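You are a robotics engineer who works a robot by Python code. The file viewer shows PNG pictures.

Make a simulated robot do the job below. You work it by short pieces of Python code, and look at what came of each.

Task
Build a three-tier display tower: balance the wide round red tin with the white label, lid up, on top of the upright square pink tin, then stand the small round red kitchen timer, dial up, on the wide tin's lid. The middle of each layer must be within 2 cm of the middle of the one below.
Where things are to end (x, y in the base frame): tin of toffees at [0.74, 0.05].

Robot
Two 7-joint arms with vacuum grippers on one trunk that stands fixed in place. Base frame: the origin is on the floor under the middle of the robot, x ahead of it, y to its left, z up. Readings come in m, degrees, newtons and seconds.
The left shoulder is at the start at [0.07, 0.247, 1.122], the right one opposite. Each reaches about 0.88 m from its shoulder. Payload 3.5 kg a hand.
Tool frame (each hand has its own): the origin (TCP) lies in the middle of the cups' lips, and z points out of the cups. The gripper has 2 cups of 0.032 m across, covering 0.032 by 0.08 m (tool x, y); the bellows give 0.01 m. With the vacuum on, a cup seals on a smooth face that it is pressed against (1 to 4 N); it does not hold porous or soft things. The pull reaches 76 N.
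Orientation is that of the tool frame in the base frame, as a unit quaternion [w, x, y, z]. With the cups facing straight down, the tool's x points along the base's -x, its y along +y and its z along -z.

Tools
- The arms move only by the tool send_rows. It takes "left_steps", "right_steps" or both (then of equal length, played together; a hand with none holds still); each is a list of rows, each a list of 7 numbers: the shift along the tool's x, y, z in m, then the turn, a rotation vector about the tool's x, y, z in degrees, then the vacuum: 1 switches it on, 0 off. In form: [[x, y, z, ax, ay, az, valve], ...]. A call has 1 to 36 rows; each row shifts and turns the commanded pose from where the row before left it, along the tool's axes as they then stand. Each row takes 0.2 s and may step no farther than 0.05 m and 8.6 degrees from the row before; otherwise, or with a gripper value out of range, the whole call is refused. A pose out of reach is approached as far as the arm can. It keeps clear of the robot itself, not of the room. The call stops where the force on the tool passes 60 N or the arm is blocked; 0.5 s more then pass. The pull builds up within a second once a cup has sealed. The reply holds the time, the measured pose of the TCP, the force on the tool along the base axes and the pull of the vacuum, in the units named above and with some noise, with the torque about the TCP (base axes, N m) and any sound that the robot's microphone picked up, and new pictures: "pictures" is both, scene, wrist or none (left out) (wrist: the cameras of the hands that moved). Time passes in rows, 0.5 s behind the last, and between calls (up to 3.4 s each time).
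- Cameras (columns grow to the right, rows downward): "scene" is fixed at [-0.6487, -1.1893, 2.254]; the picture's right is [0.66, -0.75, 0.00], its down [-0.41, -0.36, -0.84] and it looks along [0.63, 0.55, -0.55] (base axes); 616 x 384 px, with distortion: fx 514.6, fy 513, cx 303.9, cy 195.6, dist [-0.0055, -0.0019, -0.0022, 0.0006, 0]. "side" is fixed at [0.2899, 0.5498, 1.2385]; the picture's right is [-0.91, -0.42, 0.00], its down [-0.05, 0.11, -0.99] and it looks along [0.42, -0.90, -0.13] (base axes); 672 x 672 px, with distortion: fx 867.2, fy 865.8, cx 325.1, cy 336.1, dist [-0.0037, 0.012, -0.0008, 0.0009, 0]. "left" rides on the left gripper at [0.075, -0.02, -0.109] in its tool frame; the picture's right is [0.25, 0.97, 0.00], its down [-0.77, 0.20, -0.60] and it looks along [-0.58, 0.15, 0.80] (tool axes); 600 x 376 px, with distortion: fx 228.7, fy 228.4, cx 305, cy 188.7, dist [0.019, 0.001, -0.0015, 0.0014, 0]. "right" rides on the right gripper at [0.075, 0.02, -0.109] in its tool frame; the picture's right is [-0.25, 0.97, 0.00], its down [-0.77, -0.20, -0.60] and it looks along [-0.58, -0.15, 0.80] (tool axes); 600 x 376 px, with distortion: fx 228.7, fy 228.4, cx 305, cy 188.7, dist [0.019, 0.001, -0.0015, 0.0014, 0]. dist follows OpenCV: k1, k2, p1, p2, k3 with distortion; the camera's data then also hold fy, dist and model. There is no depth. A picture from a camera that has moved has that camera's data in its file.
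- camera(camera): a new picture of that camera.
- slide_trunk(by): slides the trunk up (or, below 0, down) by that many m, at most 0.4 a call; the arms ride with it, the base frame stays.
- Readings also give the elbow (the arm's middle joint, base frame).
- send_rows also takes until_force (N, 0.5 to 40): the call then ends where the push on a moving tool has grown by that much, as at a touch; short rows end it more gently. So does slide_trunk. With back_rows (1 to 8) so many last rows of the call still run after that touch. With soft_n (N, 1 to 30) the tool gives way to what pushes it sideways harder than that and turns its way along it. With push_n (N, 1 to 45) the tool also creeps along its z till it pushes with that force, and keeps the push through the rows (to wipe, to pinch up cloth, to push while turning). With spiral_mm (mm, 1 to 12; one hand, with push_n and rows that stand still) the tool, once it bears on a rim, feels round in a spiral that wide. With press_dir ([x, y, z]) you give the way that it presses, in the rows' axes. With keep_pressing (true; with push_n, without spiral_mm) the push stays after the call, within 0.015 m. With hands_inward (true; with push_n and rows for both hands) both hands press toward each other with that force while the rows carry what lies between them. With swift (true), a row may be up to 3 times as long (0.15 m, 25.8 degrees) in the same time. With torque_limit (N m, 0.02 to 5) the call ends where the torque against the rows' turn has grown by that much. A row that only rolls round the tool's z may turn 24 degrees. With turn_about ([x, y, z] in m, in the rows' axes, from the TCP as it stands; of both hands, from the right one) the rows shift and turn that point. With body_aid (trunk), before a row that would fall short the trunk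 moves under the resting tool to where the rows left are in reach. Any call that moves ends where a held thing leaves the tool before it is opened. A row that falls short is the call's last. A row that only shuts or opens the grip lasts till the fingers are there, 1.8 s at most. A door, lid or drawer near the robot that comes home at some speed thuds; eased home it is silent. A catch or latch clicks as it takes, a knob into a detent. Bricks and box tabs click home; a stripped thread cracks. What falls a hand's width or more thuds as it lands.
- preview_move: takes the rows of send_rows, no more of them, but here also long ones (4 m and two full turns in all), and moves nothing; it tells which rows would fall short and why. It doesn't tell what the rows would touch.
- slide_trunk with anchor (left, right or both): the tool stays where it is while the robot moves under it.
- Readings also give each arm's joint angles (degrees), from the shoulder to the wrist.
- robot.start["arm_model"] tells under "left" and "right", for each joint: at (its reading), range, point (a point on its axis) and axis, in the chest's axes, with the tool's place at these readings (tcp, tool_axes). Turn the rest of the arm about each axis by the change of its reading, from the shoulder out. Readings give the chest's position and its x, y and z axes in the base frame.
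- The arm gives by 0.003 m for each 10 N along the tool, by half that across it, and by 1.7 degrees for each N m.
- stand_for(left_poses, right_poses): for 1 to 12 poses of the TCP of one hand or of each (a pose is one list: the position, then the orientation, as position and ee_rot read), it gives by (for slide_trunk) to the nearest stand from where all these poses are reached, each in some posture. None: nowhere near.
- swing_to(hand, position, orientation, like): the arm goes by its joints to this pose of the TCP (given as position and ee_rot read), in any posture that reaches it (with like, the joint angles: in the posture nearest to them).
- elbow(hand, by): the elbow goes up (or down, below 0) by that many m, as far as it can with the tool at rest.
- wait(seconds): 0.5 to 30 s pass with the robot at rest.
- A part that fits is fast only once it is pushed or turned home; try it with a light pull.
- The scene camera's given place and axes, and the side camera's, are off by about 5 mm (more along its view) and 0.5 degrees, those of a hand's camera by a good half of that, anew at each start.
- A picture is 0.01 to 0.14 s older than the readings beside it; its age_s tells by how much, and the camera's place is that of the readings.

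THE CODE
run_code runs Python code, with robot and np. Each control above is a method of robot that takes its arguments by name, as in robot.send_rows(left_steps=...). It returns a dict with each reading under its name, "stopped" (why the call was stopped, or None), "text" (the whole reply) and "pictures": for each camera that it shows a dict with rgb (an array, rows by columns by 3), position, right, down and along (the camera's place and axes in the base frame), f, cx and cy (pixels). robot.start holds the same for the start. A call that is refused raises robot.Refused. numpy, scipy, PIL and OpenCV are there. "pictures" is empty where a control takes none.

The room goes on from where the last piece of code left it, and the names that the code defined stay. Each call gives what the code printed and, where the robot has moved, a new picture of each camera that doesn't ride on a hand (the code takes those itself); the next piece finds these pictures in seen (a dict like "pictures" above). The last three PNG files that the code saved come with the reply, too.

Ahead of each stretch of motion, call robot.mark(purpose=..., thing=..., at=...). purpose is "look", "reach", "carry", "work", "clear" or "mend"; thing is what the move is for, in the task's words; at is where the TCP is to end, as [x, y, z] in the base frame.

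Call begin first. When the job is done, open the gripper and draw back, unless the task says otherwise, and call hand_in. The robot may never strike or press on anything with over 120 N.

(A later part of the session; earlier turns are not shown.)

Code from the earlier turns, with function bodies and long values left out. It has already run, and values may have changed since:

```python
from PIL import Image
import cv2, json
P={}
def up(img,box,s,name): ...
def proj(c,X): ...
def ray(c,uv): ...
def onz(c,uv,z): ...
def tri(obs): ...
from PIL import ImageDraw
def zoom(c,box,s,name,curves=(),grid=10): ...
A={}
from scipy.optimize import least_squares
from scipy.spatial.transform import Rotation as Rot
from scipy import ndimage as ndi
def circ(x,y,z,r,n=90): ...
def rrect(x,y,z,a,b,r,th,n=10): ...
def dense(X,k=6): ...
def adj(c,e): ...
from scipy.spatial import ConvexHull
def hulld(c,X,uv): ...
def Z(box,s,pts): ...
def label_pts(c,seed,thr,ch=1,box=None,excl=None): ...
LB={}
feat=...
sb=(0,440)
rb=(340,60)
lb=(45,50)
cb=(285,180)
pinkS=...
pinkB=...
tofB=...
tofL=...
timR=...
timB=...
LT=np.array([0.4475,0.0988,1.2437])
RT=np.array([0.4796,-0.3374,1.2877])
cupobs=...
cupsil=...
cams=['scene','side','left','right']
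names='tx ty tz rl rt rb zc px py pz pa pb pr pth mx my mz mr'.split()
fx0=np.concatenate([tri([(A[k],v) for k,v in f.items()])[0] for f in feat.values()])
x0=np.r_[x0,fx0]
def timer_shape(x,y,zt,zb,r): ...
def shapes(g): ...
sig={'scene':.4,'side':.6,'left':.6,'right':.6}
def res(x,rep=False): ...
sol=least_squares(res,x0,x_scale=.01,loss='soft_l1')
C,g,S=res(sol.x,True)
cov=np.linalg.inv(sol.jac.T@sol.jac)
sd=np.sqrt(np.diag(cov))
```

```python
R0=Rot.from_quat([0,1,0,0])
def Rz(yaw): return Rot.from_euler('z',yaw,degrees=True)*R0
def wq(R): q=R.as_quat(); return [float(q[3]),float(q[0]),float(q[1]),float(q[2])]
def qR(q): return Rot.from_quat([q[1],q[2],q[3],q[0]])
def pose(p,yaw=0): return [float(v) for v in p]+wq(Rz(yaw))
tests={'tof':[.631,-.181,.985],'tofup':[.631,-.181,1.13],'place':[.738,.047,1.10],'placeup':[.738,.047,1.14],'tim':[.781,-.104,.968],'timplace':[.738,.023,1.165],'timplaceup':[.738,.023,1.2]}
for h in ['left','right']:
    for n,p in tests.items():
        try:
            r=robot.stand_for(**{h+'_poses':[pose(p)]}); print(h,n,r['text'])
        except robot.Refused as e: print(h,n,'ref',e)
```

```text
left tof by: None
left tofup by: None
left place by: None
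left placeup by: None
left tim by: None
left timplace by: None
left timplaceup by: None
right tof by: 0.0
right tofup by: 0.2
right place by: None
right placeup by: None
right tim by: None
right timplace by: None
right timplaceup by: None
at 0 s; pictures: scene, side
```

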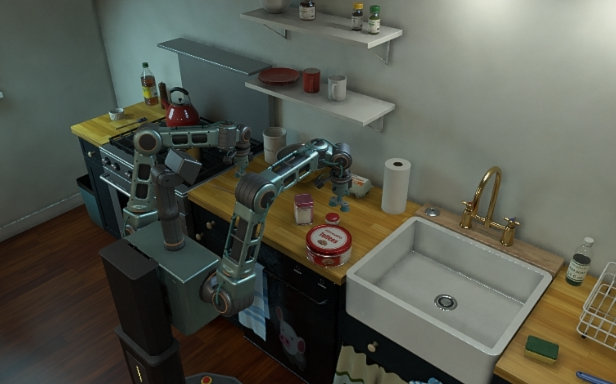

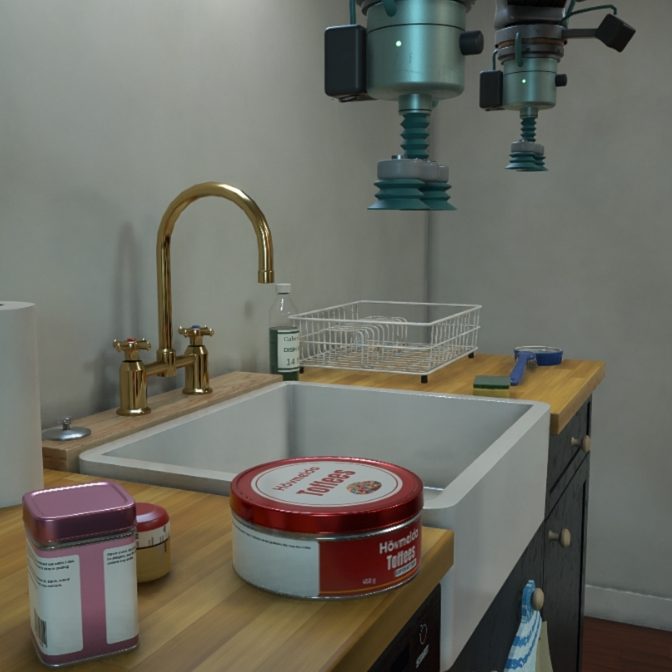

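```python
AM=robot.start['arm_model']
def fk(h,q,chest=(0.0007,-0.0005,1.1225),allp=False):
    m=AM[h]; R=np.eye(3); t=np.zeros(3); pts=[]
    for i in range(7):
        a=np.array(m['axis'][i]); a=a/np.linalg.norm(a); p=np.array(m['point'][i])
        pts.append(R@p+t+chest)
        Ri=Rot.from_rotvec(a*np.radians(q[i]-m['at'][i])).as_matrix()
        t=R@(p-Ri@p)+t; R=R@Ri
    T=R@np.array(m['tcp'])+t+chest; Rt=R@np.array(m['tool_axes']).T
    return (T,Rt,np.array(pts)) if allp else (T,Rt)
for h in ['left','right']:
    pts=np.array(AM[h]['point']); print(np.linalg.norm(np.diff(pts,axis=0),axis=1))
from scipy.optimize import minimize
def maxreach(h,target,z,cz,tilt=0,q0=None):
    # the farthest the TCP gets from the shoulder toward target (x,y), tool down (leaning outward by tilt)
    sh=np.array(AM[h]['point'][1])[:2]; u=np.array(target)-sh; D=np.linalg.norm(u); u/=D
    zt=np.r_[u*np.sin(np.radians(tilt)),-np.cos(np.radians(tilt))]; n=np.array([-u[1],u[0],0]); w=np.cross(n,zt)
    ch=(0.0007,-0.0005,cz)
    def con(q):
        T,R=fk(h,q*57.3,ch); return [T[2]-z,(T[:2]-sh)@n[:2],R[:,2]@n,R[:,2]@w]
    q0=np.array(AM[h]['at'] if q0 is None else q0)/57.3
    s=minimize(lambda q:-(fk(h,q*57.3,ch)[0][:2]-sh)@u,q0,constraints={'type':'eq','fun':con},bounds=np.array(AM[h]['range'])/57.3,method='SLSQP',options={'maxiter':200})
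    return round(D,4),round(-s.fun,4),np.round(s.x*57.3),s.success
for h,t,z,cz in [('right',(.737,.046),1.104,1.29),('right',(.781,-.08),.971,1.16),('left',(.737,.046),1.104,1.29),('left',(.631,-.181),.988,1.18),('left',(.781,-.08),.971,1.16)]:
    for tilt in [0,10,20]:
        print(h,t,tilt,maxreach(h,t,z,cz,tilt))
```

```text
[0.0725     0.10714495 0.25193878 0.25791753 0.07771519 0.055     ]
[0.0726     0.10720485 0.25190089 0.25793075 0.07775256 0.055     ]
right (0.737, 0.046) 0 (np.float64(0.7285), np.float64(0.6938), array([ 96., -23.,   2.,  11.,  -6., -85., -52.]), True)
right (0.737, 0.046) 10 (np.float64(0.7285), np.float64(0.7266), array([ 95., -23.,   0.,  10.,  -7., -75., -53.]), True)
right (0.737, 0.046) 20 (np.float64(0.7285), np.float64(0.751), array([104., -23.,  10.,  27.,   9., -55., -52.]), True)
right (0.781, -0.08) 0 (np.float64(0.7304), np.float64(0.6943), array([ 95., -13.,   1.,  10.,   0., -85., -53.]), True)
right (0.781, -0.08) 10 (np.float64(0.7304), np.float64(0.7273), array([ 95., -13.,   1.,  10.,   0., -75., -52.]), True)
right (0.781, -0.08) 20 (np.float64(0.7304), np.float64(0.7592), array([ 94., -13.,   1.,  10.,   0., -64., -52.]), True)
left (0.737, 0.046) 0 (np.float64(0.6967), np.float64(0.6945), array([ 96., -17.,   2.,  10.,  -0., -85., -11.]), True)
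left (0.737, 0.046) 10 (np.float64(0.6967), np.float64(0.7275), array([ 95., -17.,   2.,  10.,  -0., -75., -11.]), True)
left (0.737, 0.046) 20 (np.float64(0.6967), np.float64(0.7595), array([ 95., -17.,   1.,  10.,  -0., -64., -11.]), True)
left (0.631, -0.181) 0 (np.float64(0.7056), np.float64(0.6082), array([112., -23.,  60.,  51.,  71., -39., -11.]), True)
left (0.631, -0.181) 10 (np.float64(0.7056), np.float64(0.654), array([109., -23.,  62.,  48.,  66., -30., -11.]), True)
left (0.631, -0.181) 20 (np.float64(0.7056), np.float64(0.6976), array([105., -23.,  66.,  43.,  61., -20., -11.]), True)
left (0.781, -0.08) 0 (np.float64(0.7826), np.float64(0.6692), array([112., -23.,  12.,  41.,  10., -69., -11.]), True)
left (0.781, -0.08) 10 (np.float64(0.7826), np.float64(0.7081), array([109., -23.,  16.,  36.,  16., -60., -11.]), True)
left (0.781, -0.08) 20 (np.float64(0.7826), np.float64(0.7451), array([105., -23.,  18.,  31.,  18., -52., -11.]), True)
at 0 s; pictures: none, as the robot has not moved
```

```python
import time
SH=np.array([0.0706,-0.2472])
def Rtool(yaw,tilt=0,tdir=0):
    # tool z leans toward the horizontal direction tdir by tilt
    a=np.array([np.sin(np.radians(tdir)),-np.cos(np.radians(tdir)),0])
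    return Rot.from_rotvec(a*np.radians(tilt))*Rz(yaw)
print(Rtool(0,10,0).as_matrix()[:,2])
def sf(p,R,h='right'):
    return robot.stand_for(**{h+'_poses':[[float(v) for v in p]+wq(R)]})['by']
t0=time.time()
for n,t,z in [('tim',(.781,-.0804),.968),('place',(.737,.046),1.10),('timplace',(.737,.046),1.163)]:
    u=np.array(t)-SH; D=np.linalg.norm(u); u/=D
    print(n,D,[(d,sf(np.r_[SH+u*d,z],Rtool(0))) for d in [.66,.67,.68,.685,.69,.695]],time.time()-t0)
zoom(A['side'],(310,0,650,220),4,'a.png')
zoom(A['scene'],(225,120,365,225),8,'b.png')
```

```text
[ 0.17364818  0.         -0.98480775]
tim 0.7297193981250601 [(0.66, None), (0.67, None), (0.68, None), (0.685, None), (0.69, None), (0.695, None)] 0.23659443855285645
place 0.728048899456623 [(0.66, None), (0.67, None), (0.68, None), (0.685, None), (0.69, None), (0.695, None)] 0.468247652053833
timplace 0.728048899456623 [(0.66, None), (0.67, None), (0.68, None), (0.685, None), (0.69, None), (0.695, None)] 0.6928372383117676
at 0 s; pictures: scene, side, a.png, b.png
```

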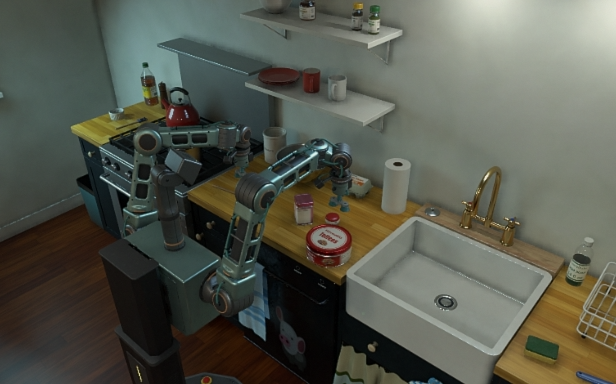

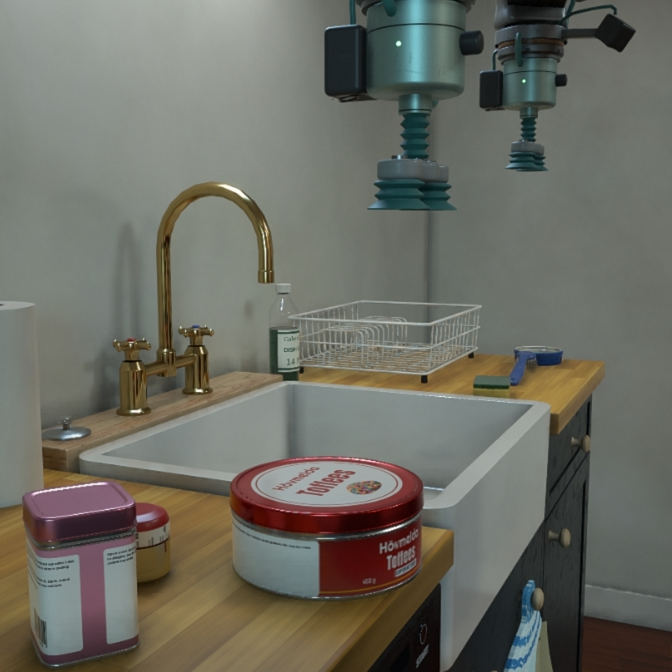

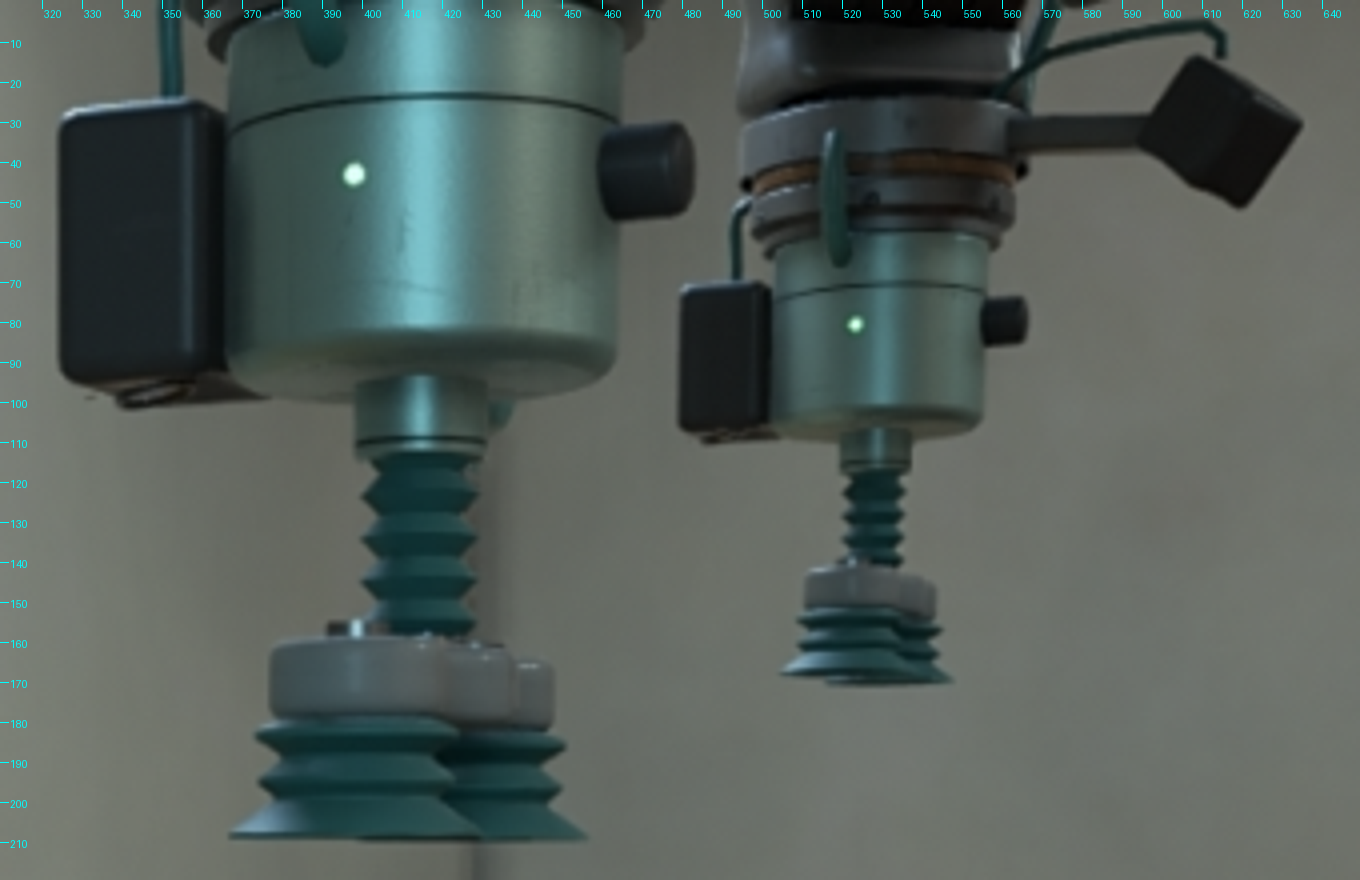

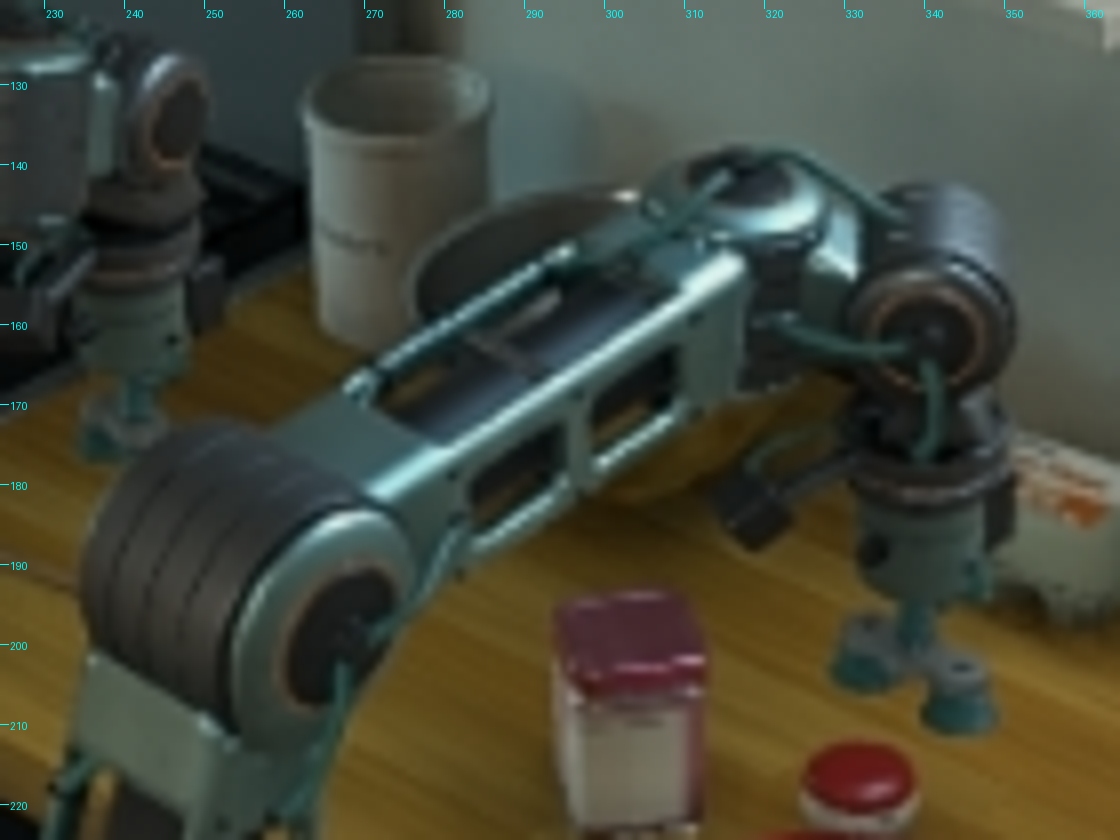

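```python
def rows_between(p0,R0_,wps,valve=0):
    rows=[]; p=np.array(p0,float); R=R0_
    for w in wps:
        p1,R1=np.array(w[0],float),w[1]; v=w[2] if len(w)>2 else valve
        rows.append([*map(float,R.inv().apply(p1-p)),*map(float,(R.inv()*R1).as_rotvec(degrees=True)),v]); p,R=p1,R1
    return rows
for n,t,z in [('tim',(.781,-.0804),.95),('place',(.737,.046),.95)]:
    u=np.array(t)-SH; D=np.linalg.norm(u); u/=D
    print(n,[(d,sf(np.r_[SH+u*d,z],Rtool(0))) for d in [.56,.58,.6,.62,.63,.64,.65]])
    for d in [.62,.65,.67,.69,.72]:
        r=robot.preview_move(right_steps=rows_between(RT,R0,[(np.r_[SH+u*d,z],Rtool(0))]))
        print(n,d,r['text'])
print(r.keys())
```

```text
tim [(0.56, 0.0), (0.58, 0.0), (0.6, 0.0), (0.62, 0.0), (0.63, 0.0), (0.64, 0.0), (0.65, 0.0)]
tim 0.62 every row is in reach
tim 0.65 every row is in reach
tim 0.67 every row is in reach
tim 0.69 every row is in reach
tim 0.72 right hand would fall short: row 1 (row 1: the arm is stretched; short by 0.043 m and 0.0 degrees; no clear posture reaches the last pose from here; it does with the tool turned by [21.0, -21.0, 0.0] degrees about the base axes; with body_aid the robot looks for a place from which the rows are in reach)
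place [(0.56, 0.0), (0.58, 0.0), (0.6, 0.0), (0.62, 0.0), (0.63, 0.0), (0.64, 0.0), (0.65, 0.0)]
place 0.62 every row is in reach
place 0.65 every row is in reach
place 0.67 right hand would fall short: row 1 (row 1: the arm would meet the robot's body; short by 0.011 m and 0.0 degrees; another posture of the arm reaches the last pose; with body_aid the robot looks for a place from which the rows are in reach)
place 0.69 every row is in reach
place 0.72 right hand would fall short: row 1 (row 1: joint 2 at its end (1 is at the shoulder); short by 0.041 m and 0.0 degrees; no clear posture reaches the last pose from here; it does with the tool turned by [21.0, -21.0, 0.0] degrees about the base axes; with body_aid the robot looks for a place from which the rows are in reach)
dict_keys(['stopped', 'text', 'right hand would fall short', 'pictures'])
at 0 s; pictures: scene, side
```

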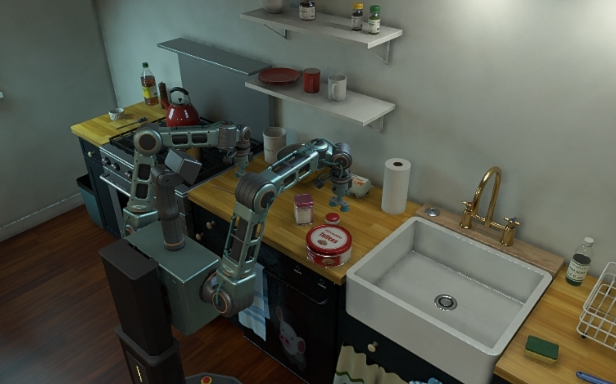

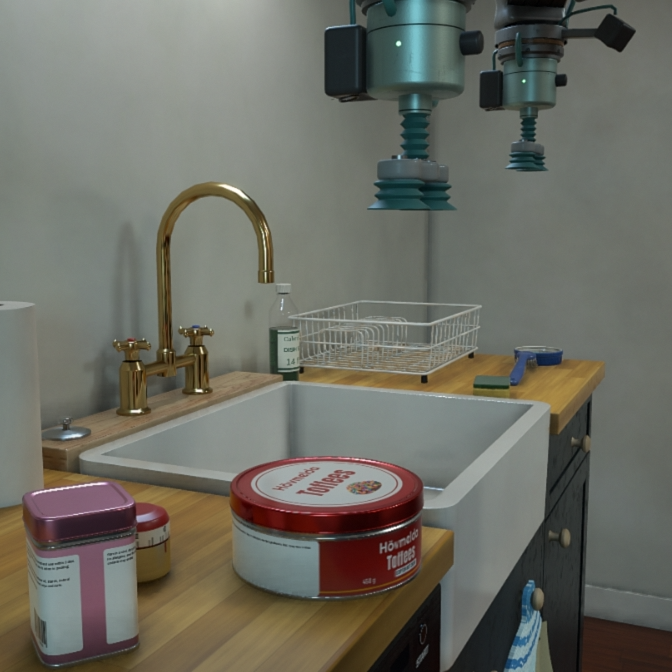

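```python
for n,t in [('tim',(.781,-.0804)),('place',(.737,.046))]:
  for z in [.90,.933,.96]:
    u=np.array(t)-SH; D=np.linalg.norm(u); u/=D
    ds=[.65,.66,.67,.675,.68,.685,.69,.693,.696,.70,.705]
    w=[([.58,-.2,1.0],Rtool(0)),([.58,-.2,z],Rtool(0))]+[(np.r_[SH+u*d,z],Rtool(0)) for d in ds]
    r=robot.preview_move(right_steps=rows_between(RT,R0,w))
    print(n,z,r['text'],r.get('right hand would fall short'))
print(dict(zip(range(3,20),ds)))
```

```text
tim 0.9 right hand would fall short: row 11, 12, 13 (row 11: the arm is stretched; short by 0.004 m and 0.0 degrees; no clear posture reaches the last pose from here; it does with the tool turned by [21.0, -21.0, 0.0] degrees about the base axes; with body_aid the robot looks for a place from which the rows are in reach) row 11, 12, 13 (row 11: the arm is stretched; short by 0.004 m and 0.0 degrees; no clear posture reaches the last pose from here; it does with the tool turned by [21.0, -21.0, 0.0] degrees about the base axes; with body_aid the robot looks for a place from which the rows are in reach)
tim 0.933 right hand would fall short: row 12, 13 (row 12: the arm is stretched; short by 0.007 m and 0.0 degrees; no clear posture reaches the last pose from here; it does with the tool turned by [21.0, -21.0, 0.0] degrees about the base axes; with body_aid the robot looks for a place from which the rows are in reach) row 12, 13 (row 12: the arm is stretched; short by 0.007 m and 0.0 degrees; no clear posture reaches the last pose from here; it does with the tool turned by [21.0, -21.0, 0.0] degrees about the base axes; with body_aid the robot looks for a place from which the rows are in reach)
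tim 0.96 right hand would fall short: row 11, 12, 13 (row 11: the arm is stretched; short by 0.004 m and 0.0 degrees; no clear posture reaches the last pose from here; it does with the tool turned by [21.0, -21.0, 0.0] degrees about the base axes; with body_aid the robot looks for a place from which the rows are in reach) row 11, 12, 13 (row 11: the arm is stretched; short by 0.004 m and 0.0 degrees; no clear posture reaches the last pose from here; it does with the tool turned by [21.0, -21.0, 0.0] degrees about the base axes; with body_aid the robot looks for a place from which the rows are in reach)
place 0.9 right hand would fall short: row 11, 12, 13 (row 11: joint 2 at its end (1 is at the shoulder); short by 0.004 m and 0.0 degrees; no clear posture reaches the last pose from here; it does with the tool turned by [21.0, -21.0, 0.0] degrees about the base axes; with body_aid the robot looks for a place from which the rows are in reach) row 11, 12, 13 (row 11: joint 2 at its end (1 is at the shoulder); short by 0.004 m and 0.0 degrees; no clear posture reaches the last pose from here; it does with the tool turned by [21.0, -21.0, 0.0] degrees about the base axes; with body_aid the robot looks for a place from which the rows are in reach)
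place 0.933 right hand would fall short: row 11, 12, 13 (row 11: joint 2 at its end (1 is at the shoulder); short by 0.003 m and 0.0 degrees; no clear posture reaches the last pose from here; it does with the tool turned by [21.0, -21.0, 0.0] degrees about the base axes; with body_aid the robot looks for a place from which the rows are in reach) row 11, 12, 13 (row 11: joint 2 at its end (1 is at the shoulder); short by 0.003 m and 0.0 degrees; no clear posture reaches the last pose from here; it does with the tool turned by [21.0, -21.0, 0.0] degrees about the base axes; with body_aid the robot looks for a place from which the rows are in reach)
place 0.96 right hand would fall short: row 5, 11, 12, 13 (row 5: the arm would meet the robot's body; short by 0.01 m and 0.0 degrees; no clear posture reaches the last pose from here; it does with the tool turned by [21.0, -21.0, 0.0] degrees about the base axes; with body_aid the robot looks for a place from which the rows are in reach) row 5, 11, 12, 13 (row 5: the arm would meet the robot's body; short by 0.01 m and 0.0 degrees; no clear posture reaches the last pose from here; it does with the tool turned by [21.0, -21.0, 0.0] degrees about the base axes; with body_aid the robot looks for a place from which the rows are in reach)
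{3: 0.65, 4: 0.66, 5: 0.67, 6: 0.675, 7: 0.68, 8: 0.685, 9: 0.69, 10: 0.693, 11: 0.696, 12: 0.7, 13: 0.705}
at 0 s; pictures: scene, side
```

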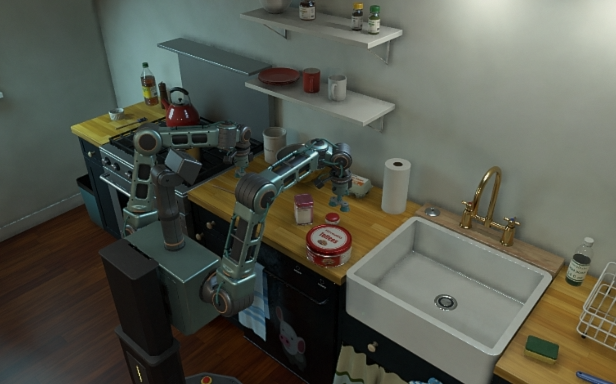

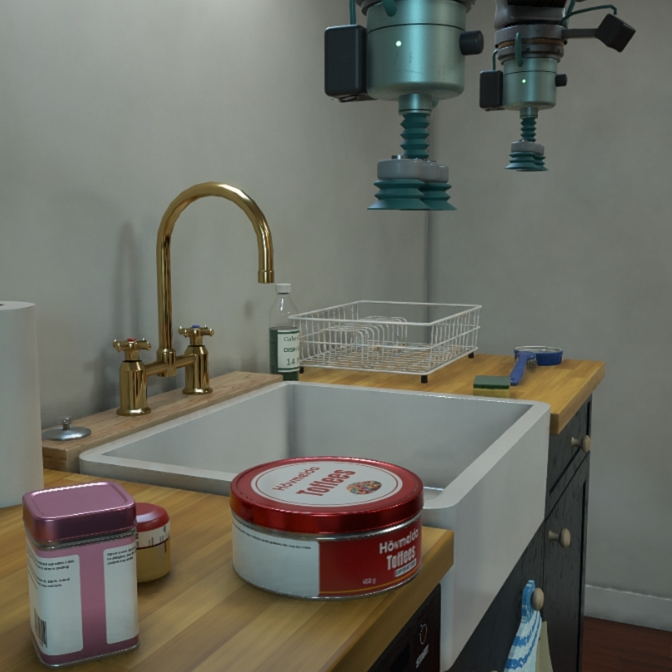

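```python
from scipy.spatial.transform import Slerp
from scipy.interpolate import PchipInterpolator, CubicSpline
def bez(ctrl,t):
    c=[np.array(p,float) for p in ctrl]
    while len(c)>1: c=[a*(1-t)+b*t for a,b in zip(c[:-1],c[1:])]
    return c[0]
def path(ctrl,Ra,Rb,step=.04,ang=8.,nmin=2):
    sl=Slerp([0,1],Rot.concatenate([Ra,Rb]))
    for n in range(nmin,60):
        w=np.minimum(1,np.minimum(np.arange(n)+.6,n-np.arange(n)-.4)/2.2); ts=np.clip(np.cumsum(w)/w.sum(),0,1)
        W=[(bez(ctrl,t),sl(t)) for t in ts]
        rr=np.array(rows_between(ctrl[0],Ra,W))
        if np.linalg.norm(rr[:,:3],axis=1).max()<=step and np.linalg.norm(rr[:,3:6],axis=1).max()<=ang: return W
TOF=np.array([g['tx'],g['ty']]); TGT=np.array([.735,.046])
u=(TGT-SH)/np.linalg.norm(TGT-SH); ang=np.degrees(np.arctan2(u[1],u[0])); OFF=.041
RG=Rtool(ang+90); G=TOF-u*OFF; PL=TGT-u*OFF
print(ang,G,PL,np.linalg.norm(PL-SH))
W1=path([RT,[G[0]-.01,G[1]-.01,1.2],np.r_[G,1.03]],R0,RG)
print(len(W1),robot.preview_move(right_steps=rows_between(RT,R0,W1))['text'])
for sl in [.13,.15,.17,.19]:
    Wc=path([np.r_[G,.995],np.r_[PL,1.13-sl]],RG,RG,step=.03)
    W=W1+[(np.r_[G,.985],RG),(np.r_[G,.995],RG)]+Wc+[(np.r_[PL,1.115-sl],RG),(np.r_[PL,1.095-sl],RG)]
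    print(sl,len(W),robot.preview_move(right_steps=rows_between(RT,R0,W))['text'])
```

```text
23.811888033051865 [ 0.59320018 -0.19752396] [0.69749009 0.02944686] 0.6852186998418589
17 every row is in reach
0.13 32 every row is in reach
0.15 32 every row is in reach
0.17 32 every row is in reach
0.19 32 every row is in reach
at 0 s; pictures: scene, side
```

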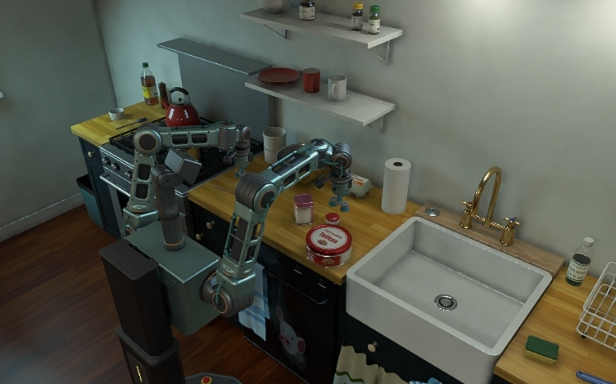

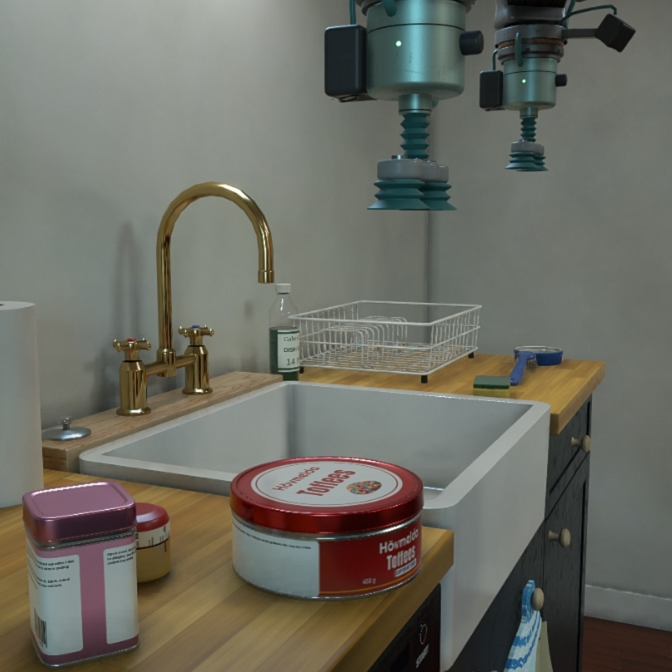

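```python
state={'p':RT.copy(),'R':R0}
def show(r):
    for k in ['stopped','time','right_position','right_ee_rot','right_force','right_moment','right_pull','right_joint angles','right_elbow','chest position']:
        print(k,r.get(k))
    for k in r:
        if k not in robot.start and k not in('text',): print('  *',k,r[k])
    if 'right_position' in r:
        state['p']=np.array(r['right_position']); state['R']=qR(r['right_ee_rot'])
def go(W,valve,**kw):
    r=robot.send_rows(right_steps=rows_between(state['p'],state['R'],W,valve),**kw); show(r); return r
W1=path([RT,[G[0]-.01,G[1]-.01,1.2],np.r_[G,1.015]],R0,RG)
robot.mark(purpose='reach',thing='wide round red tin',at=[float(G[0]),float(G[1]),.987])
r=go(W1,0,pictures='both'); r1=r
print(r['pictures'].keys())
E={k:sol.x[6*i:6*i+6] for i,k in enumerate(cams)}
def adjw(c,R):
    D=R*R0.inv(); e=E['right']; return adj(c,np.r_[D.apply(e[:3]),D.apply(e[3:])])
def cups(p,R): return [p+R.apply(circ(0,s*.024,0,.0165,40)) for s in(1,-1)]
cw=adjw(r['pictures']['right'],state['R'])
zoom(cw,(0,0,600,376),2,'a.png',curves=list(S.values())+cups(state['p'],state['R']),grid=50)
cs=adj(robot.camera(camera='side')['pictures']['side'],E['side'])
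zoom(cs,(215,300,445,620),4,'b.png',curves=list(S.values())+cups(state['p'],state['R']))
```

```text
stopped None
time 3.8
right_position [0.5934, -0.1973, 1.0151]
right_ee_rot [0.002, 0.837, -0.547, -0.001]
right_force [0.4, -0.2, -0.3]
right_moment [-0.02, -0.06, -0.07]
right_pull 0.1
right_joint angles [141.8, -0.5, 9.0, 89.9, 8.5, -52.2, -113.0]
right_elbow [0.3154, -0.239, 1.3857]
chest position [-0.0013, -0.0009, 1.1219]
  * right joints allow a turn about the tool's z of [320.0, -80.0]
dict_keys(['scene', 'right'])
at 4 s; pictures: scene, side, a.png, b.png
```

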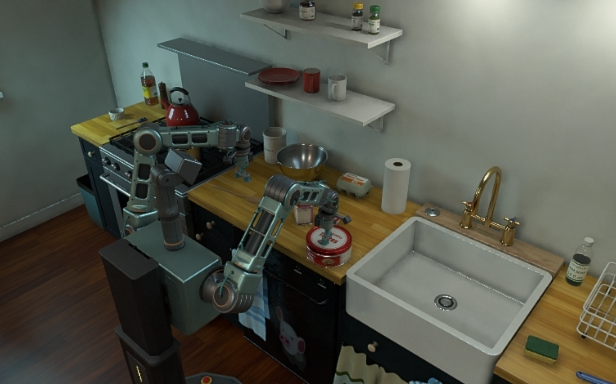

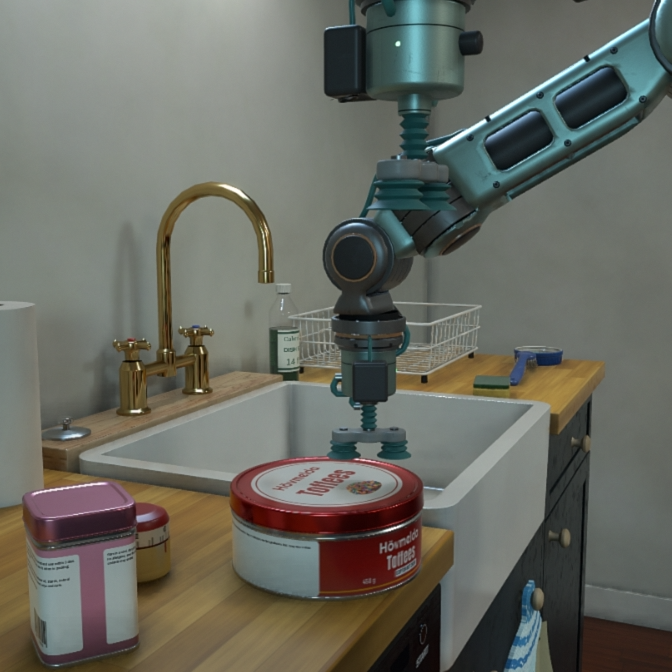

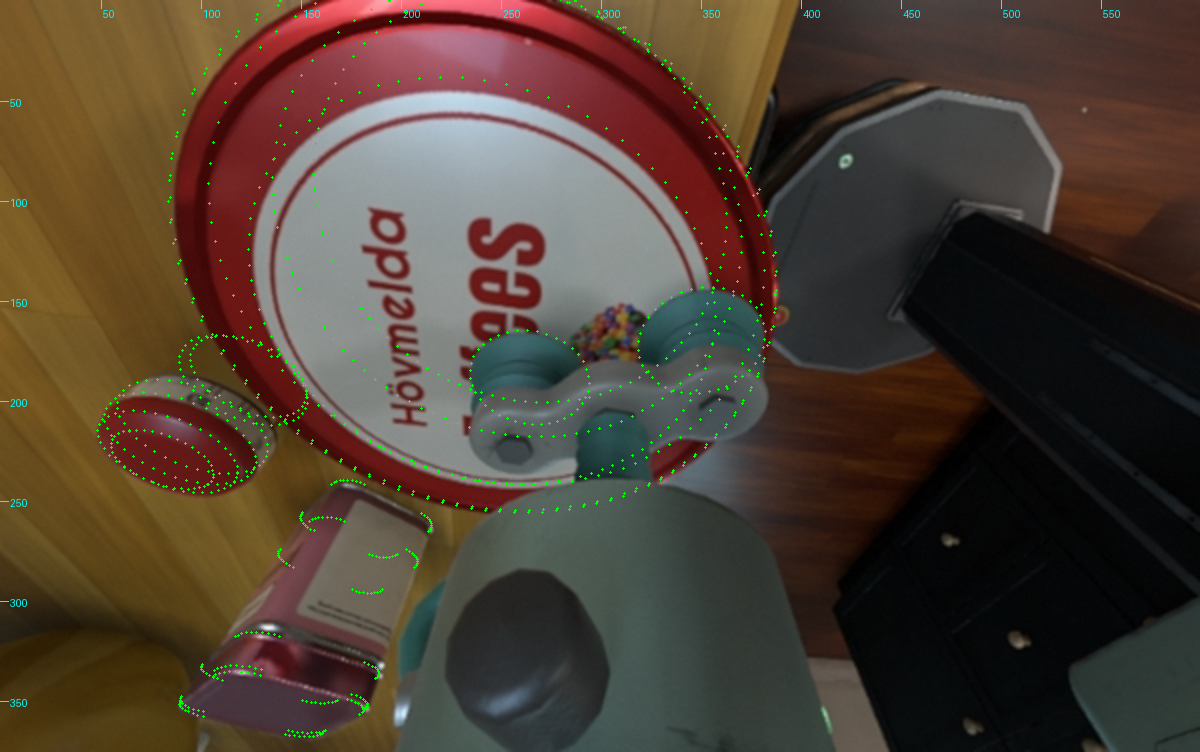

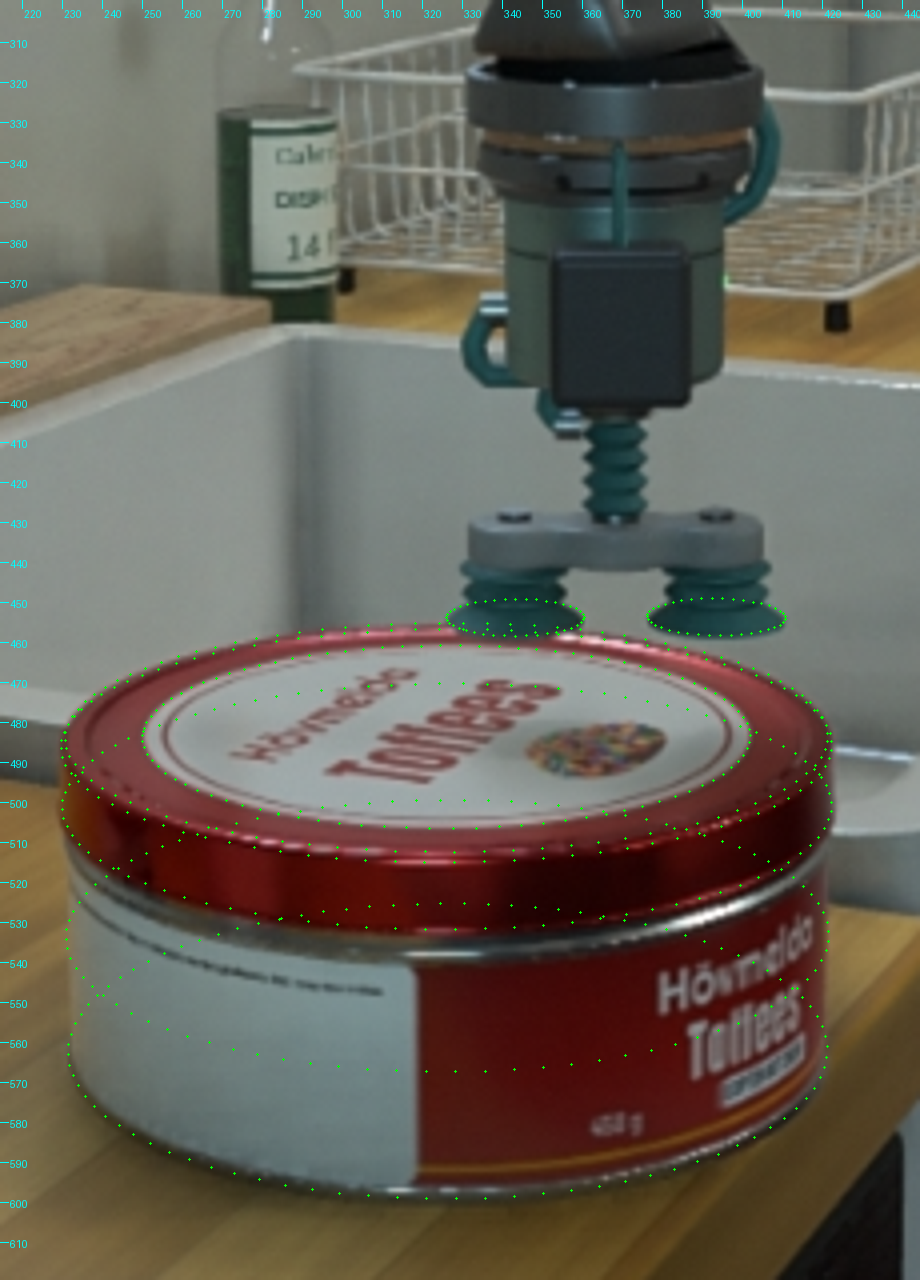

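```python
def still(c,n=4):
    fr=[robot.camera(camera=c)['pictures'][c] for i in range(n)]
    d=dict(fr[0]); d['rgb']=np.mean([f['rgb'] for f in fr],0).round().astype(np.uint8); return d
A['right2']=still('right'); A['side2']=still('side'); A['left2']=still('left')
print({k:v for k,v in A['right2'].items() if k!='rgb'})
p2,R2=state['p'].copy(),state['R']
zoom(A['right2'],(35,160,235,376),5,'a.png')
zoom(A['right2'],(70,0,400,270),4,'b.png')
zoom(A['side2'],(115,490,185,595),10,'c.png',grid=5)
```

```text
{'position': array([ 0.6063, -0.2729,  1.1255]), 'right': array([-0.9875, -0.1572,  0.0045]), 'down': array([-0.1229,  0.7884,  0.6027]), 'along': array([-0.0983,  0.5947, -0.7979]), 'f': 228.7, 'cx': 305.0, 'cy': 188.7, 'fy': 228.4, 'dist': array([ 0.019 ,  0.001 , -0.0015,  0.0014,  0.    ]), 'model': 'radial', 'age_s': 0.077}
at 4 s; pictures: a.png, b.png, c.png
```

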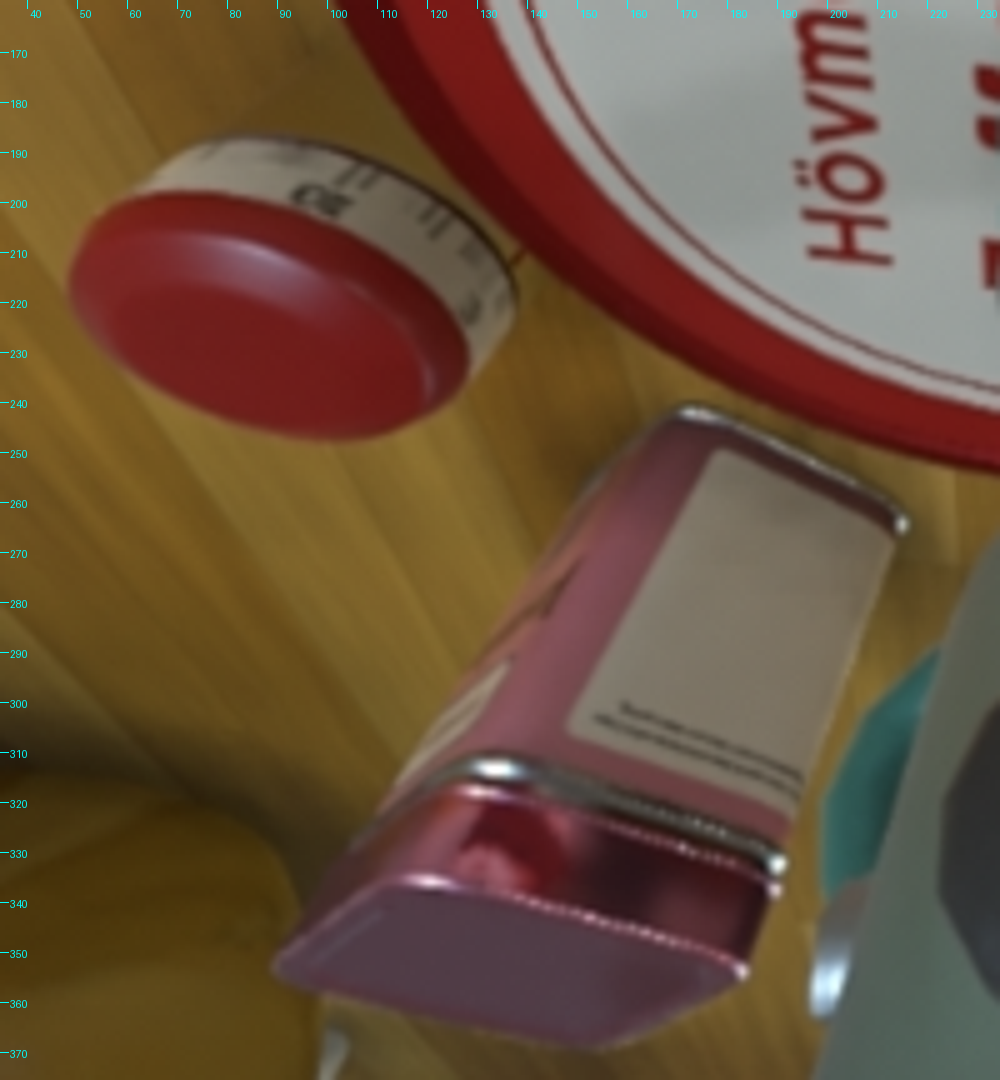

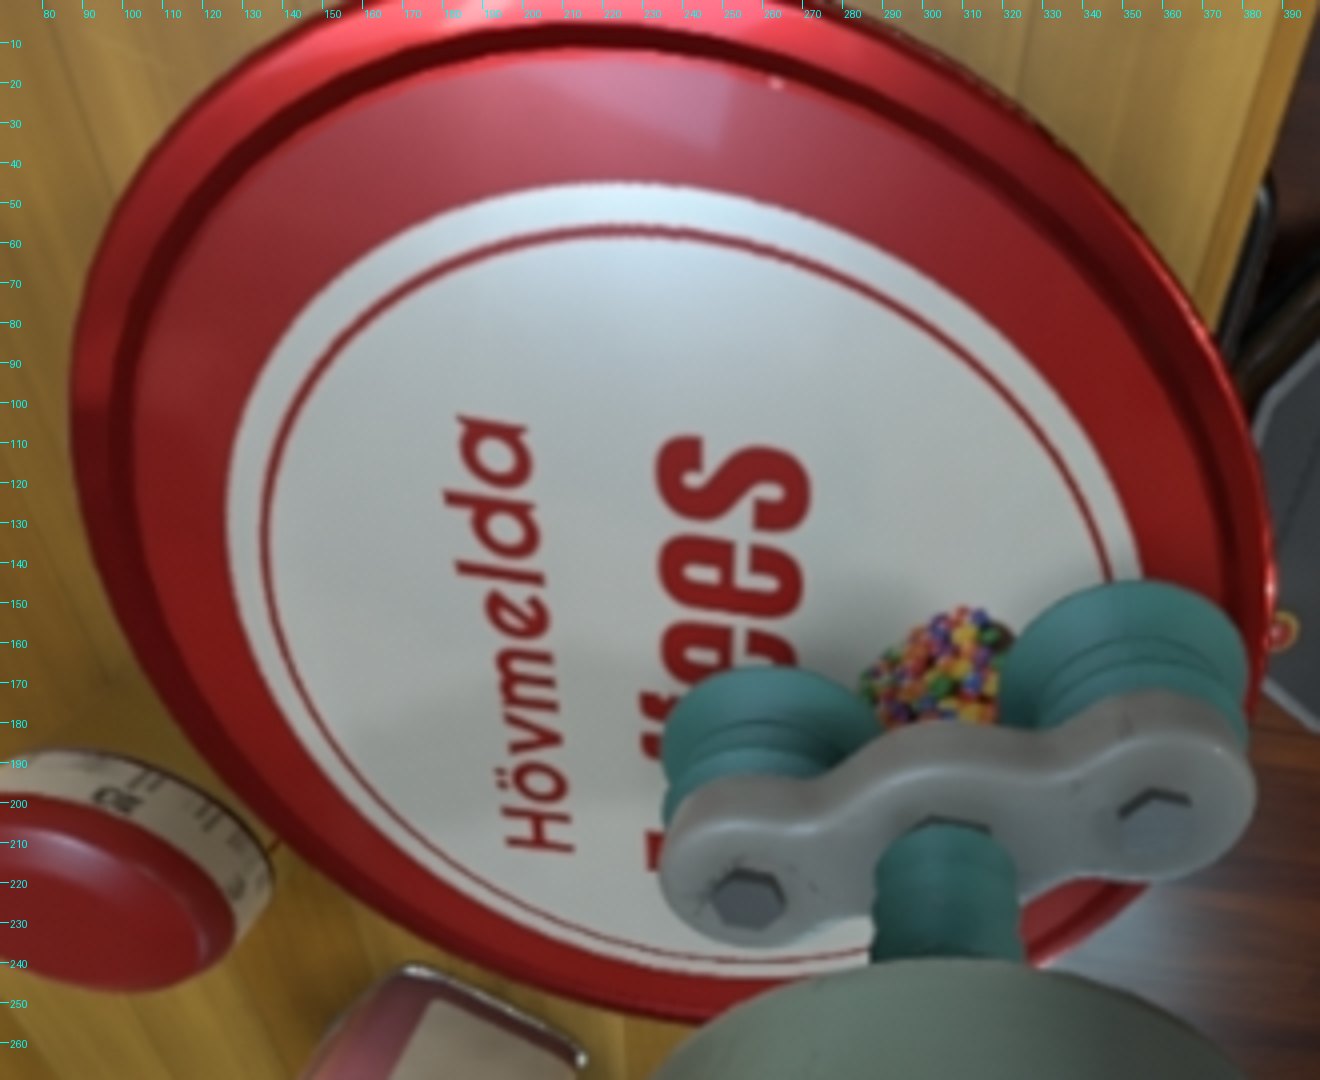

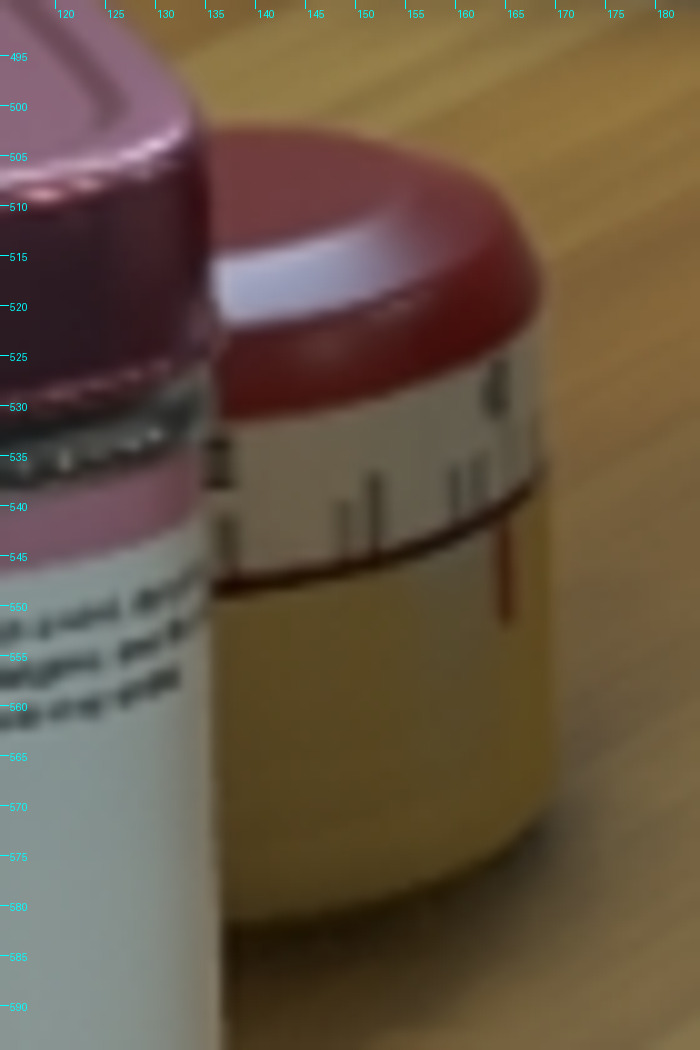

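```python
b1=(35,160); b2=(70,0)
LB['right2']=Z(b2,4,[(226,510),(238,410),(290,310),(380,238),(490,196),(620,181),(750,198),(870,243),(980,320),(1070,420),(1125,520),(245,630),(300,740),(400,848),(520,925),(640,966),(740,978)])
im=A['right2']['rgb'].astype(float)
def snap(c,pts,cen,ch=1,w=3):
    im=c['rgb'].astype(float); f=im[...,ch] if isinstance(ch,int) else im@np.array(ch,float); out=[]
    for p in pts:
        d=p-cen; d/=np.linalg.norm(d); t=np.arange(-w,w+.01,.1)
        v=ndi.map_coordinates(f,(p+t[:,None]*d)[:,::-1].T,order=3); gr=np.abs(np.gradient(ndi.gaussian_filter1d(v,4)))
        out.append(p+t[np.argmax(gr)]*d)
    return np.array(out)
LB['right2']=snap(A['right2'],LB['right2'],LB['right2'].mean(0))
tofL['right2']=Z(b2,4,[(68,420),(85,270),(150,140),(250,45),(85,560),(150,700),(260,830),(420,938),(560,997),(680,1024),(1278,590),(1235,380),(1130,215),(990,90)])
pinkS['right2']=Z(b1,5,[(270,968),(330,995),(450,1027),(590,1051),(660,1030),(745,982),(768,925),(310,905)])
pinkB['right2']=Z(b1,5,[(590,478),(640,430),(685,402),(740,415),(830,462),(900,505),(912,528)])
timR['right2']=Z(b1,5,[(66,285),(80,325),(120,367),(180,405),(260,434),(330,442),(390,433),(440,407),(82,237)])
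timR['side']=Z((115,490),10,[(215,126),(290,121),(360,128),(430,147),(490,178),(522,220),(541,270)])
timB['side']=Z((115,490),10,[(548,400),(552,550),(557,740),(535,825),(470,872),(380,905),(250,922)])
timB['right2']=Z(b1,5,[(160,168),(500,345)])
timB.pop('left',None); timB.pop('right',None)
ring={'side':Z((115,490),10,[(220,589),(300,581),(380,562),(450,537),(510,503)]),'right2':Z(b1,5,[(290,137),(350,153),(410,183),(470,228),(505,268),(516,295)])}
ring2={'side':Z((115,490),10,[(225,421),(300,414),(380,397),(450,371),(510,336)]),'right2':Z(b1,5,[(140,193),(200,190),(270,201),(340,227),(400,265),(450,315),(469,355)])}
cupobs+= [('side',p2+R2.apply([0,-.024,0]),Z((215,300),4,(515,619))),('side',p2+R2.apply([0,.024,0]),Z((215,300),4,(717,619)))]
def timer_shape(x,y,zt,zb,r):
    return np.r_[circ(x,y,zt,r*.72,60),circ(x,y,zt-.002,r*.86,60),circ(x,y,zt-.010,r*.985,60),circ(x,y,zt-.02,r,60),circ(x,y,zb+.006,r,60),circ(x,y,zb,r*.9,60)]
names2=names+['zr1','zr2','dl']
x1=np.r_[sol.x[:24+len(names)],[.943,.958,.002],sol.x[-9:],np.zeros(6)]
sig['right2']=.7
def res2(x,rep=False):
    C={k:adj(A[k],x[6*i:6*i+6]) for i,k in enumerate(cams)}
    D=R2*R0.inv(); e=x[18:24]; C['right2']=adj(A['right2'],np.r_[D.apply(e[:3]),D.apply(e[3:])]+x[-6:])
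    g=dict(zip(names2,x[24:])); S=shapes(g); out=[('pose2',x[-6:]/np.r_[[.0008]*3,[.002]*3])]
    S['label']=circ(g['tx'],g['ty'],g['tz']-g['dl'],g['rl'],180)
    S['ring']=circ(g['mx'],g['my'],g['zr1'],g['mr'],60); S['ring2']=circ(g['mx'],g['my'],g['zr2'],g['mr']*.99,60)
    for i,k in enumerate(cams):
        s=1 if i<2 else .6
        out.append(('prior'+k,x[6*i:6*i+6]/(np.r_[[.006]*3,[np.radians(.45)]*3]*s)))
    for nm,ob in [('label',LB),('tofL',tofL),('tofB',tofB),('pinkS',pinkS),('pinkB',pinkB),('tim',timR),('tim',timB),('ring',ring),('ring2',ring2)]:
        for k,uv in ob.items(): out.append((nm+k,hulld(C[k],S[nm],uv)/sig[k]*min(1,(12/len(uv))**.5)))
    for j,(n,f) in enumerate(feat.items()):
        X=x[24+len(names2)+3*j:][:3]
        for k,uv in f.items(): out.append((n+k,(proj(C[k],X)[0]-uv)/sig[k]/1.5))
    for k,X,uv in cupobs: out.append(('cup'+k,(proj(C[k],X)[0]-uv)/.7))
    for k,X,uv in cupsil: out.append(('cupsil'+k,hulld(C[k],circ(*X,.0163),uv)/2))
    if rep:
        for n,r in out: print(n,np.round(np.sqrt(np.mean(r**2)),2),end='; ')
        return C,g,S
    return np.concatenate([r for n,r in out])
sol2=least_squares(res2,x1,x_scale=.01,loss='soft_l1')
C,g,S=res2(sol2.x,True); E={k:sol2.x[6*i:6*i+6] for i,k in enumerate(cams)}
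sd=np.sqrt(np.diag(np.linalg.inv(sol2.jac.T@sol2.jac)))
print(); print({k:(float(round(v,4)),float(round(s,4))) for (k,v),s in zip(g.items(),sd[24:])})
print(np.round(sol2.x[:24].reshape(4,6)*[1000,1000,1000,57.3,57.3,57.3],2),sol2.x[-6:])
X=onz(C['right2'],Z(b2,4,[(134,430),(620,50),(1222,560),(300,140),(1000,190)]),g['tz']-g['dl'])
print('flat radius',np.linalg.norm(X[:,:2]-[g['tx'],g['ty']],axis=1))
zoom(C['right2'],(0,0,450,376),3,'a.png',curves=list(S.values())+cups(np.r_[G,g['tz']-g['dl']],RG),grid=50)
```

```text
pose2 0.48; priorscene 0.5; priorside 0.5; priorleft 0.59; priorright 1.12; labelside 0.21; labelright 0.14; labelscene 0.17; labelleft 1.03; labelright2 0.34; tofLside 0.88; tofLleft 0.96; tofLright 0.65; tofLscene 0.85; tofLright2 0.99; tofBside 0.53; tofBleft 0.97; tofBright 0.55; tofBscene 0.81; pinkSside 0.7; pinkSright 0.93; pinkSleft 0.39; pinkSscene 0.43; pinkSright2 0.74; pinkBside 1.08; pinkBright 0.59; pinkBscene 0.59; pinkBright2 1.05; timside 0.56; timright 0.37; timleft 0.15; timscene 0.22; timright2 0.42; timside 1.24; timscene 0.9; timright2 0.42; ringside 0.31; ringright2 0.63; ring2side 0.28; ring2right2 0.35; candyside 0.21; candyright 0.24; candyleft 0.37; candyscene 0.36; Tcornerside 0.29; Tcornerright 0.48; Tcornerleft 0.15; cornerleft 0.47; cornerscene 0.38; cornerright 1.4; cupside 0.31; cupside 0.62; cupside 0.54; cupside 0.2; cupscene 0.53; cupscene 0.26; cupside 0.19; cupside 0.43; cupsilleft 0.16; cupsilleft 0.09; cupsilright 0.27; cupsilright 0.27; 
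{'tx': (0.6302, 0.0005), 'ty': (-0.1802, 0.0007), 'tz': (0.9879, 0.0006), 'rl': (0.0726, 0.0002), 'rt': (0.0928, 0.0003), 'rb': (0.092, 0.0003), 'zc': (0.9097, 0.0008), 'px': (0.7365, 0.0008), 'py': (0.0464, 0.0008), 'pz': (1.0256, 0.0006), 'pa': (0.0385, 0.0003), 'pb': (0.0381, 0.0003), 'pr': (0.0152, 0.0011), 'pth': (-0.6542, 0.0105), 'mx': (0.7808, 0.0008), 'my': (-0.0803, 0.0008), 'mz': (0.9699, 0.0007), 'mr': (0.0313, 0.0003), 'zr1': (0.944, 0.0007), 'zr2': (0.9594, 0.0007), 'dl': (0.0, 0.0003)}
[[-3.03  3.91 -2.21  0.32  0.18  0.02]
 [-0.07  2.48  0.01  0.49 -0.02  0.18]
 [ 4.45  0.59 -2.47  0.06 -0.    0.02]
 [ 4.   -1.2  -8.8  -0.02 -0.08  0.07]] [ 2.26319850e-04 -8.59026892e-04 -2.91224883e-04  1.04607028e-04
 -7.93713597e-05 -3.50804025e-05]
flat radius [0.08388332 0.08480395 0.08449318 0.08406597 0.08504112]
at 4 s; pictures: a.png
```

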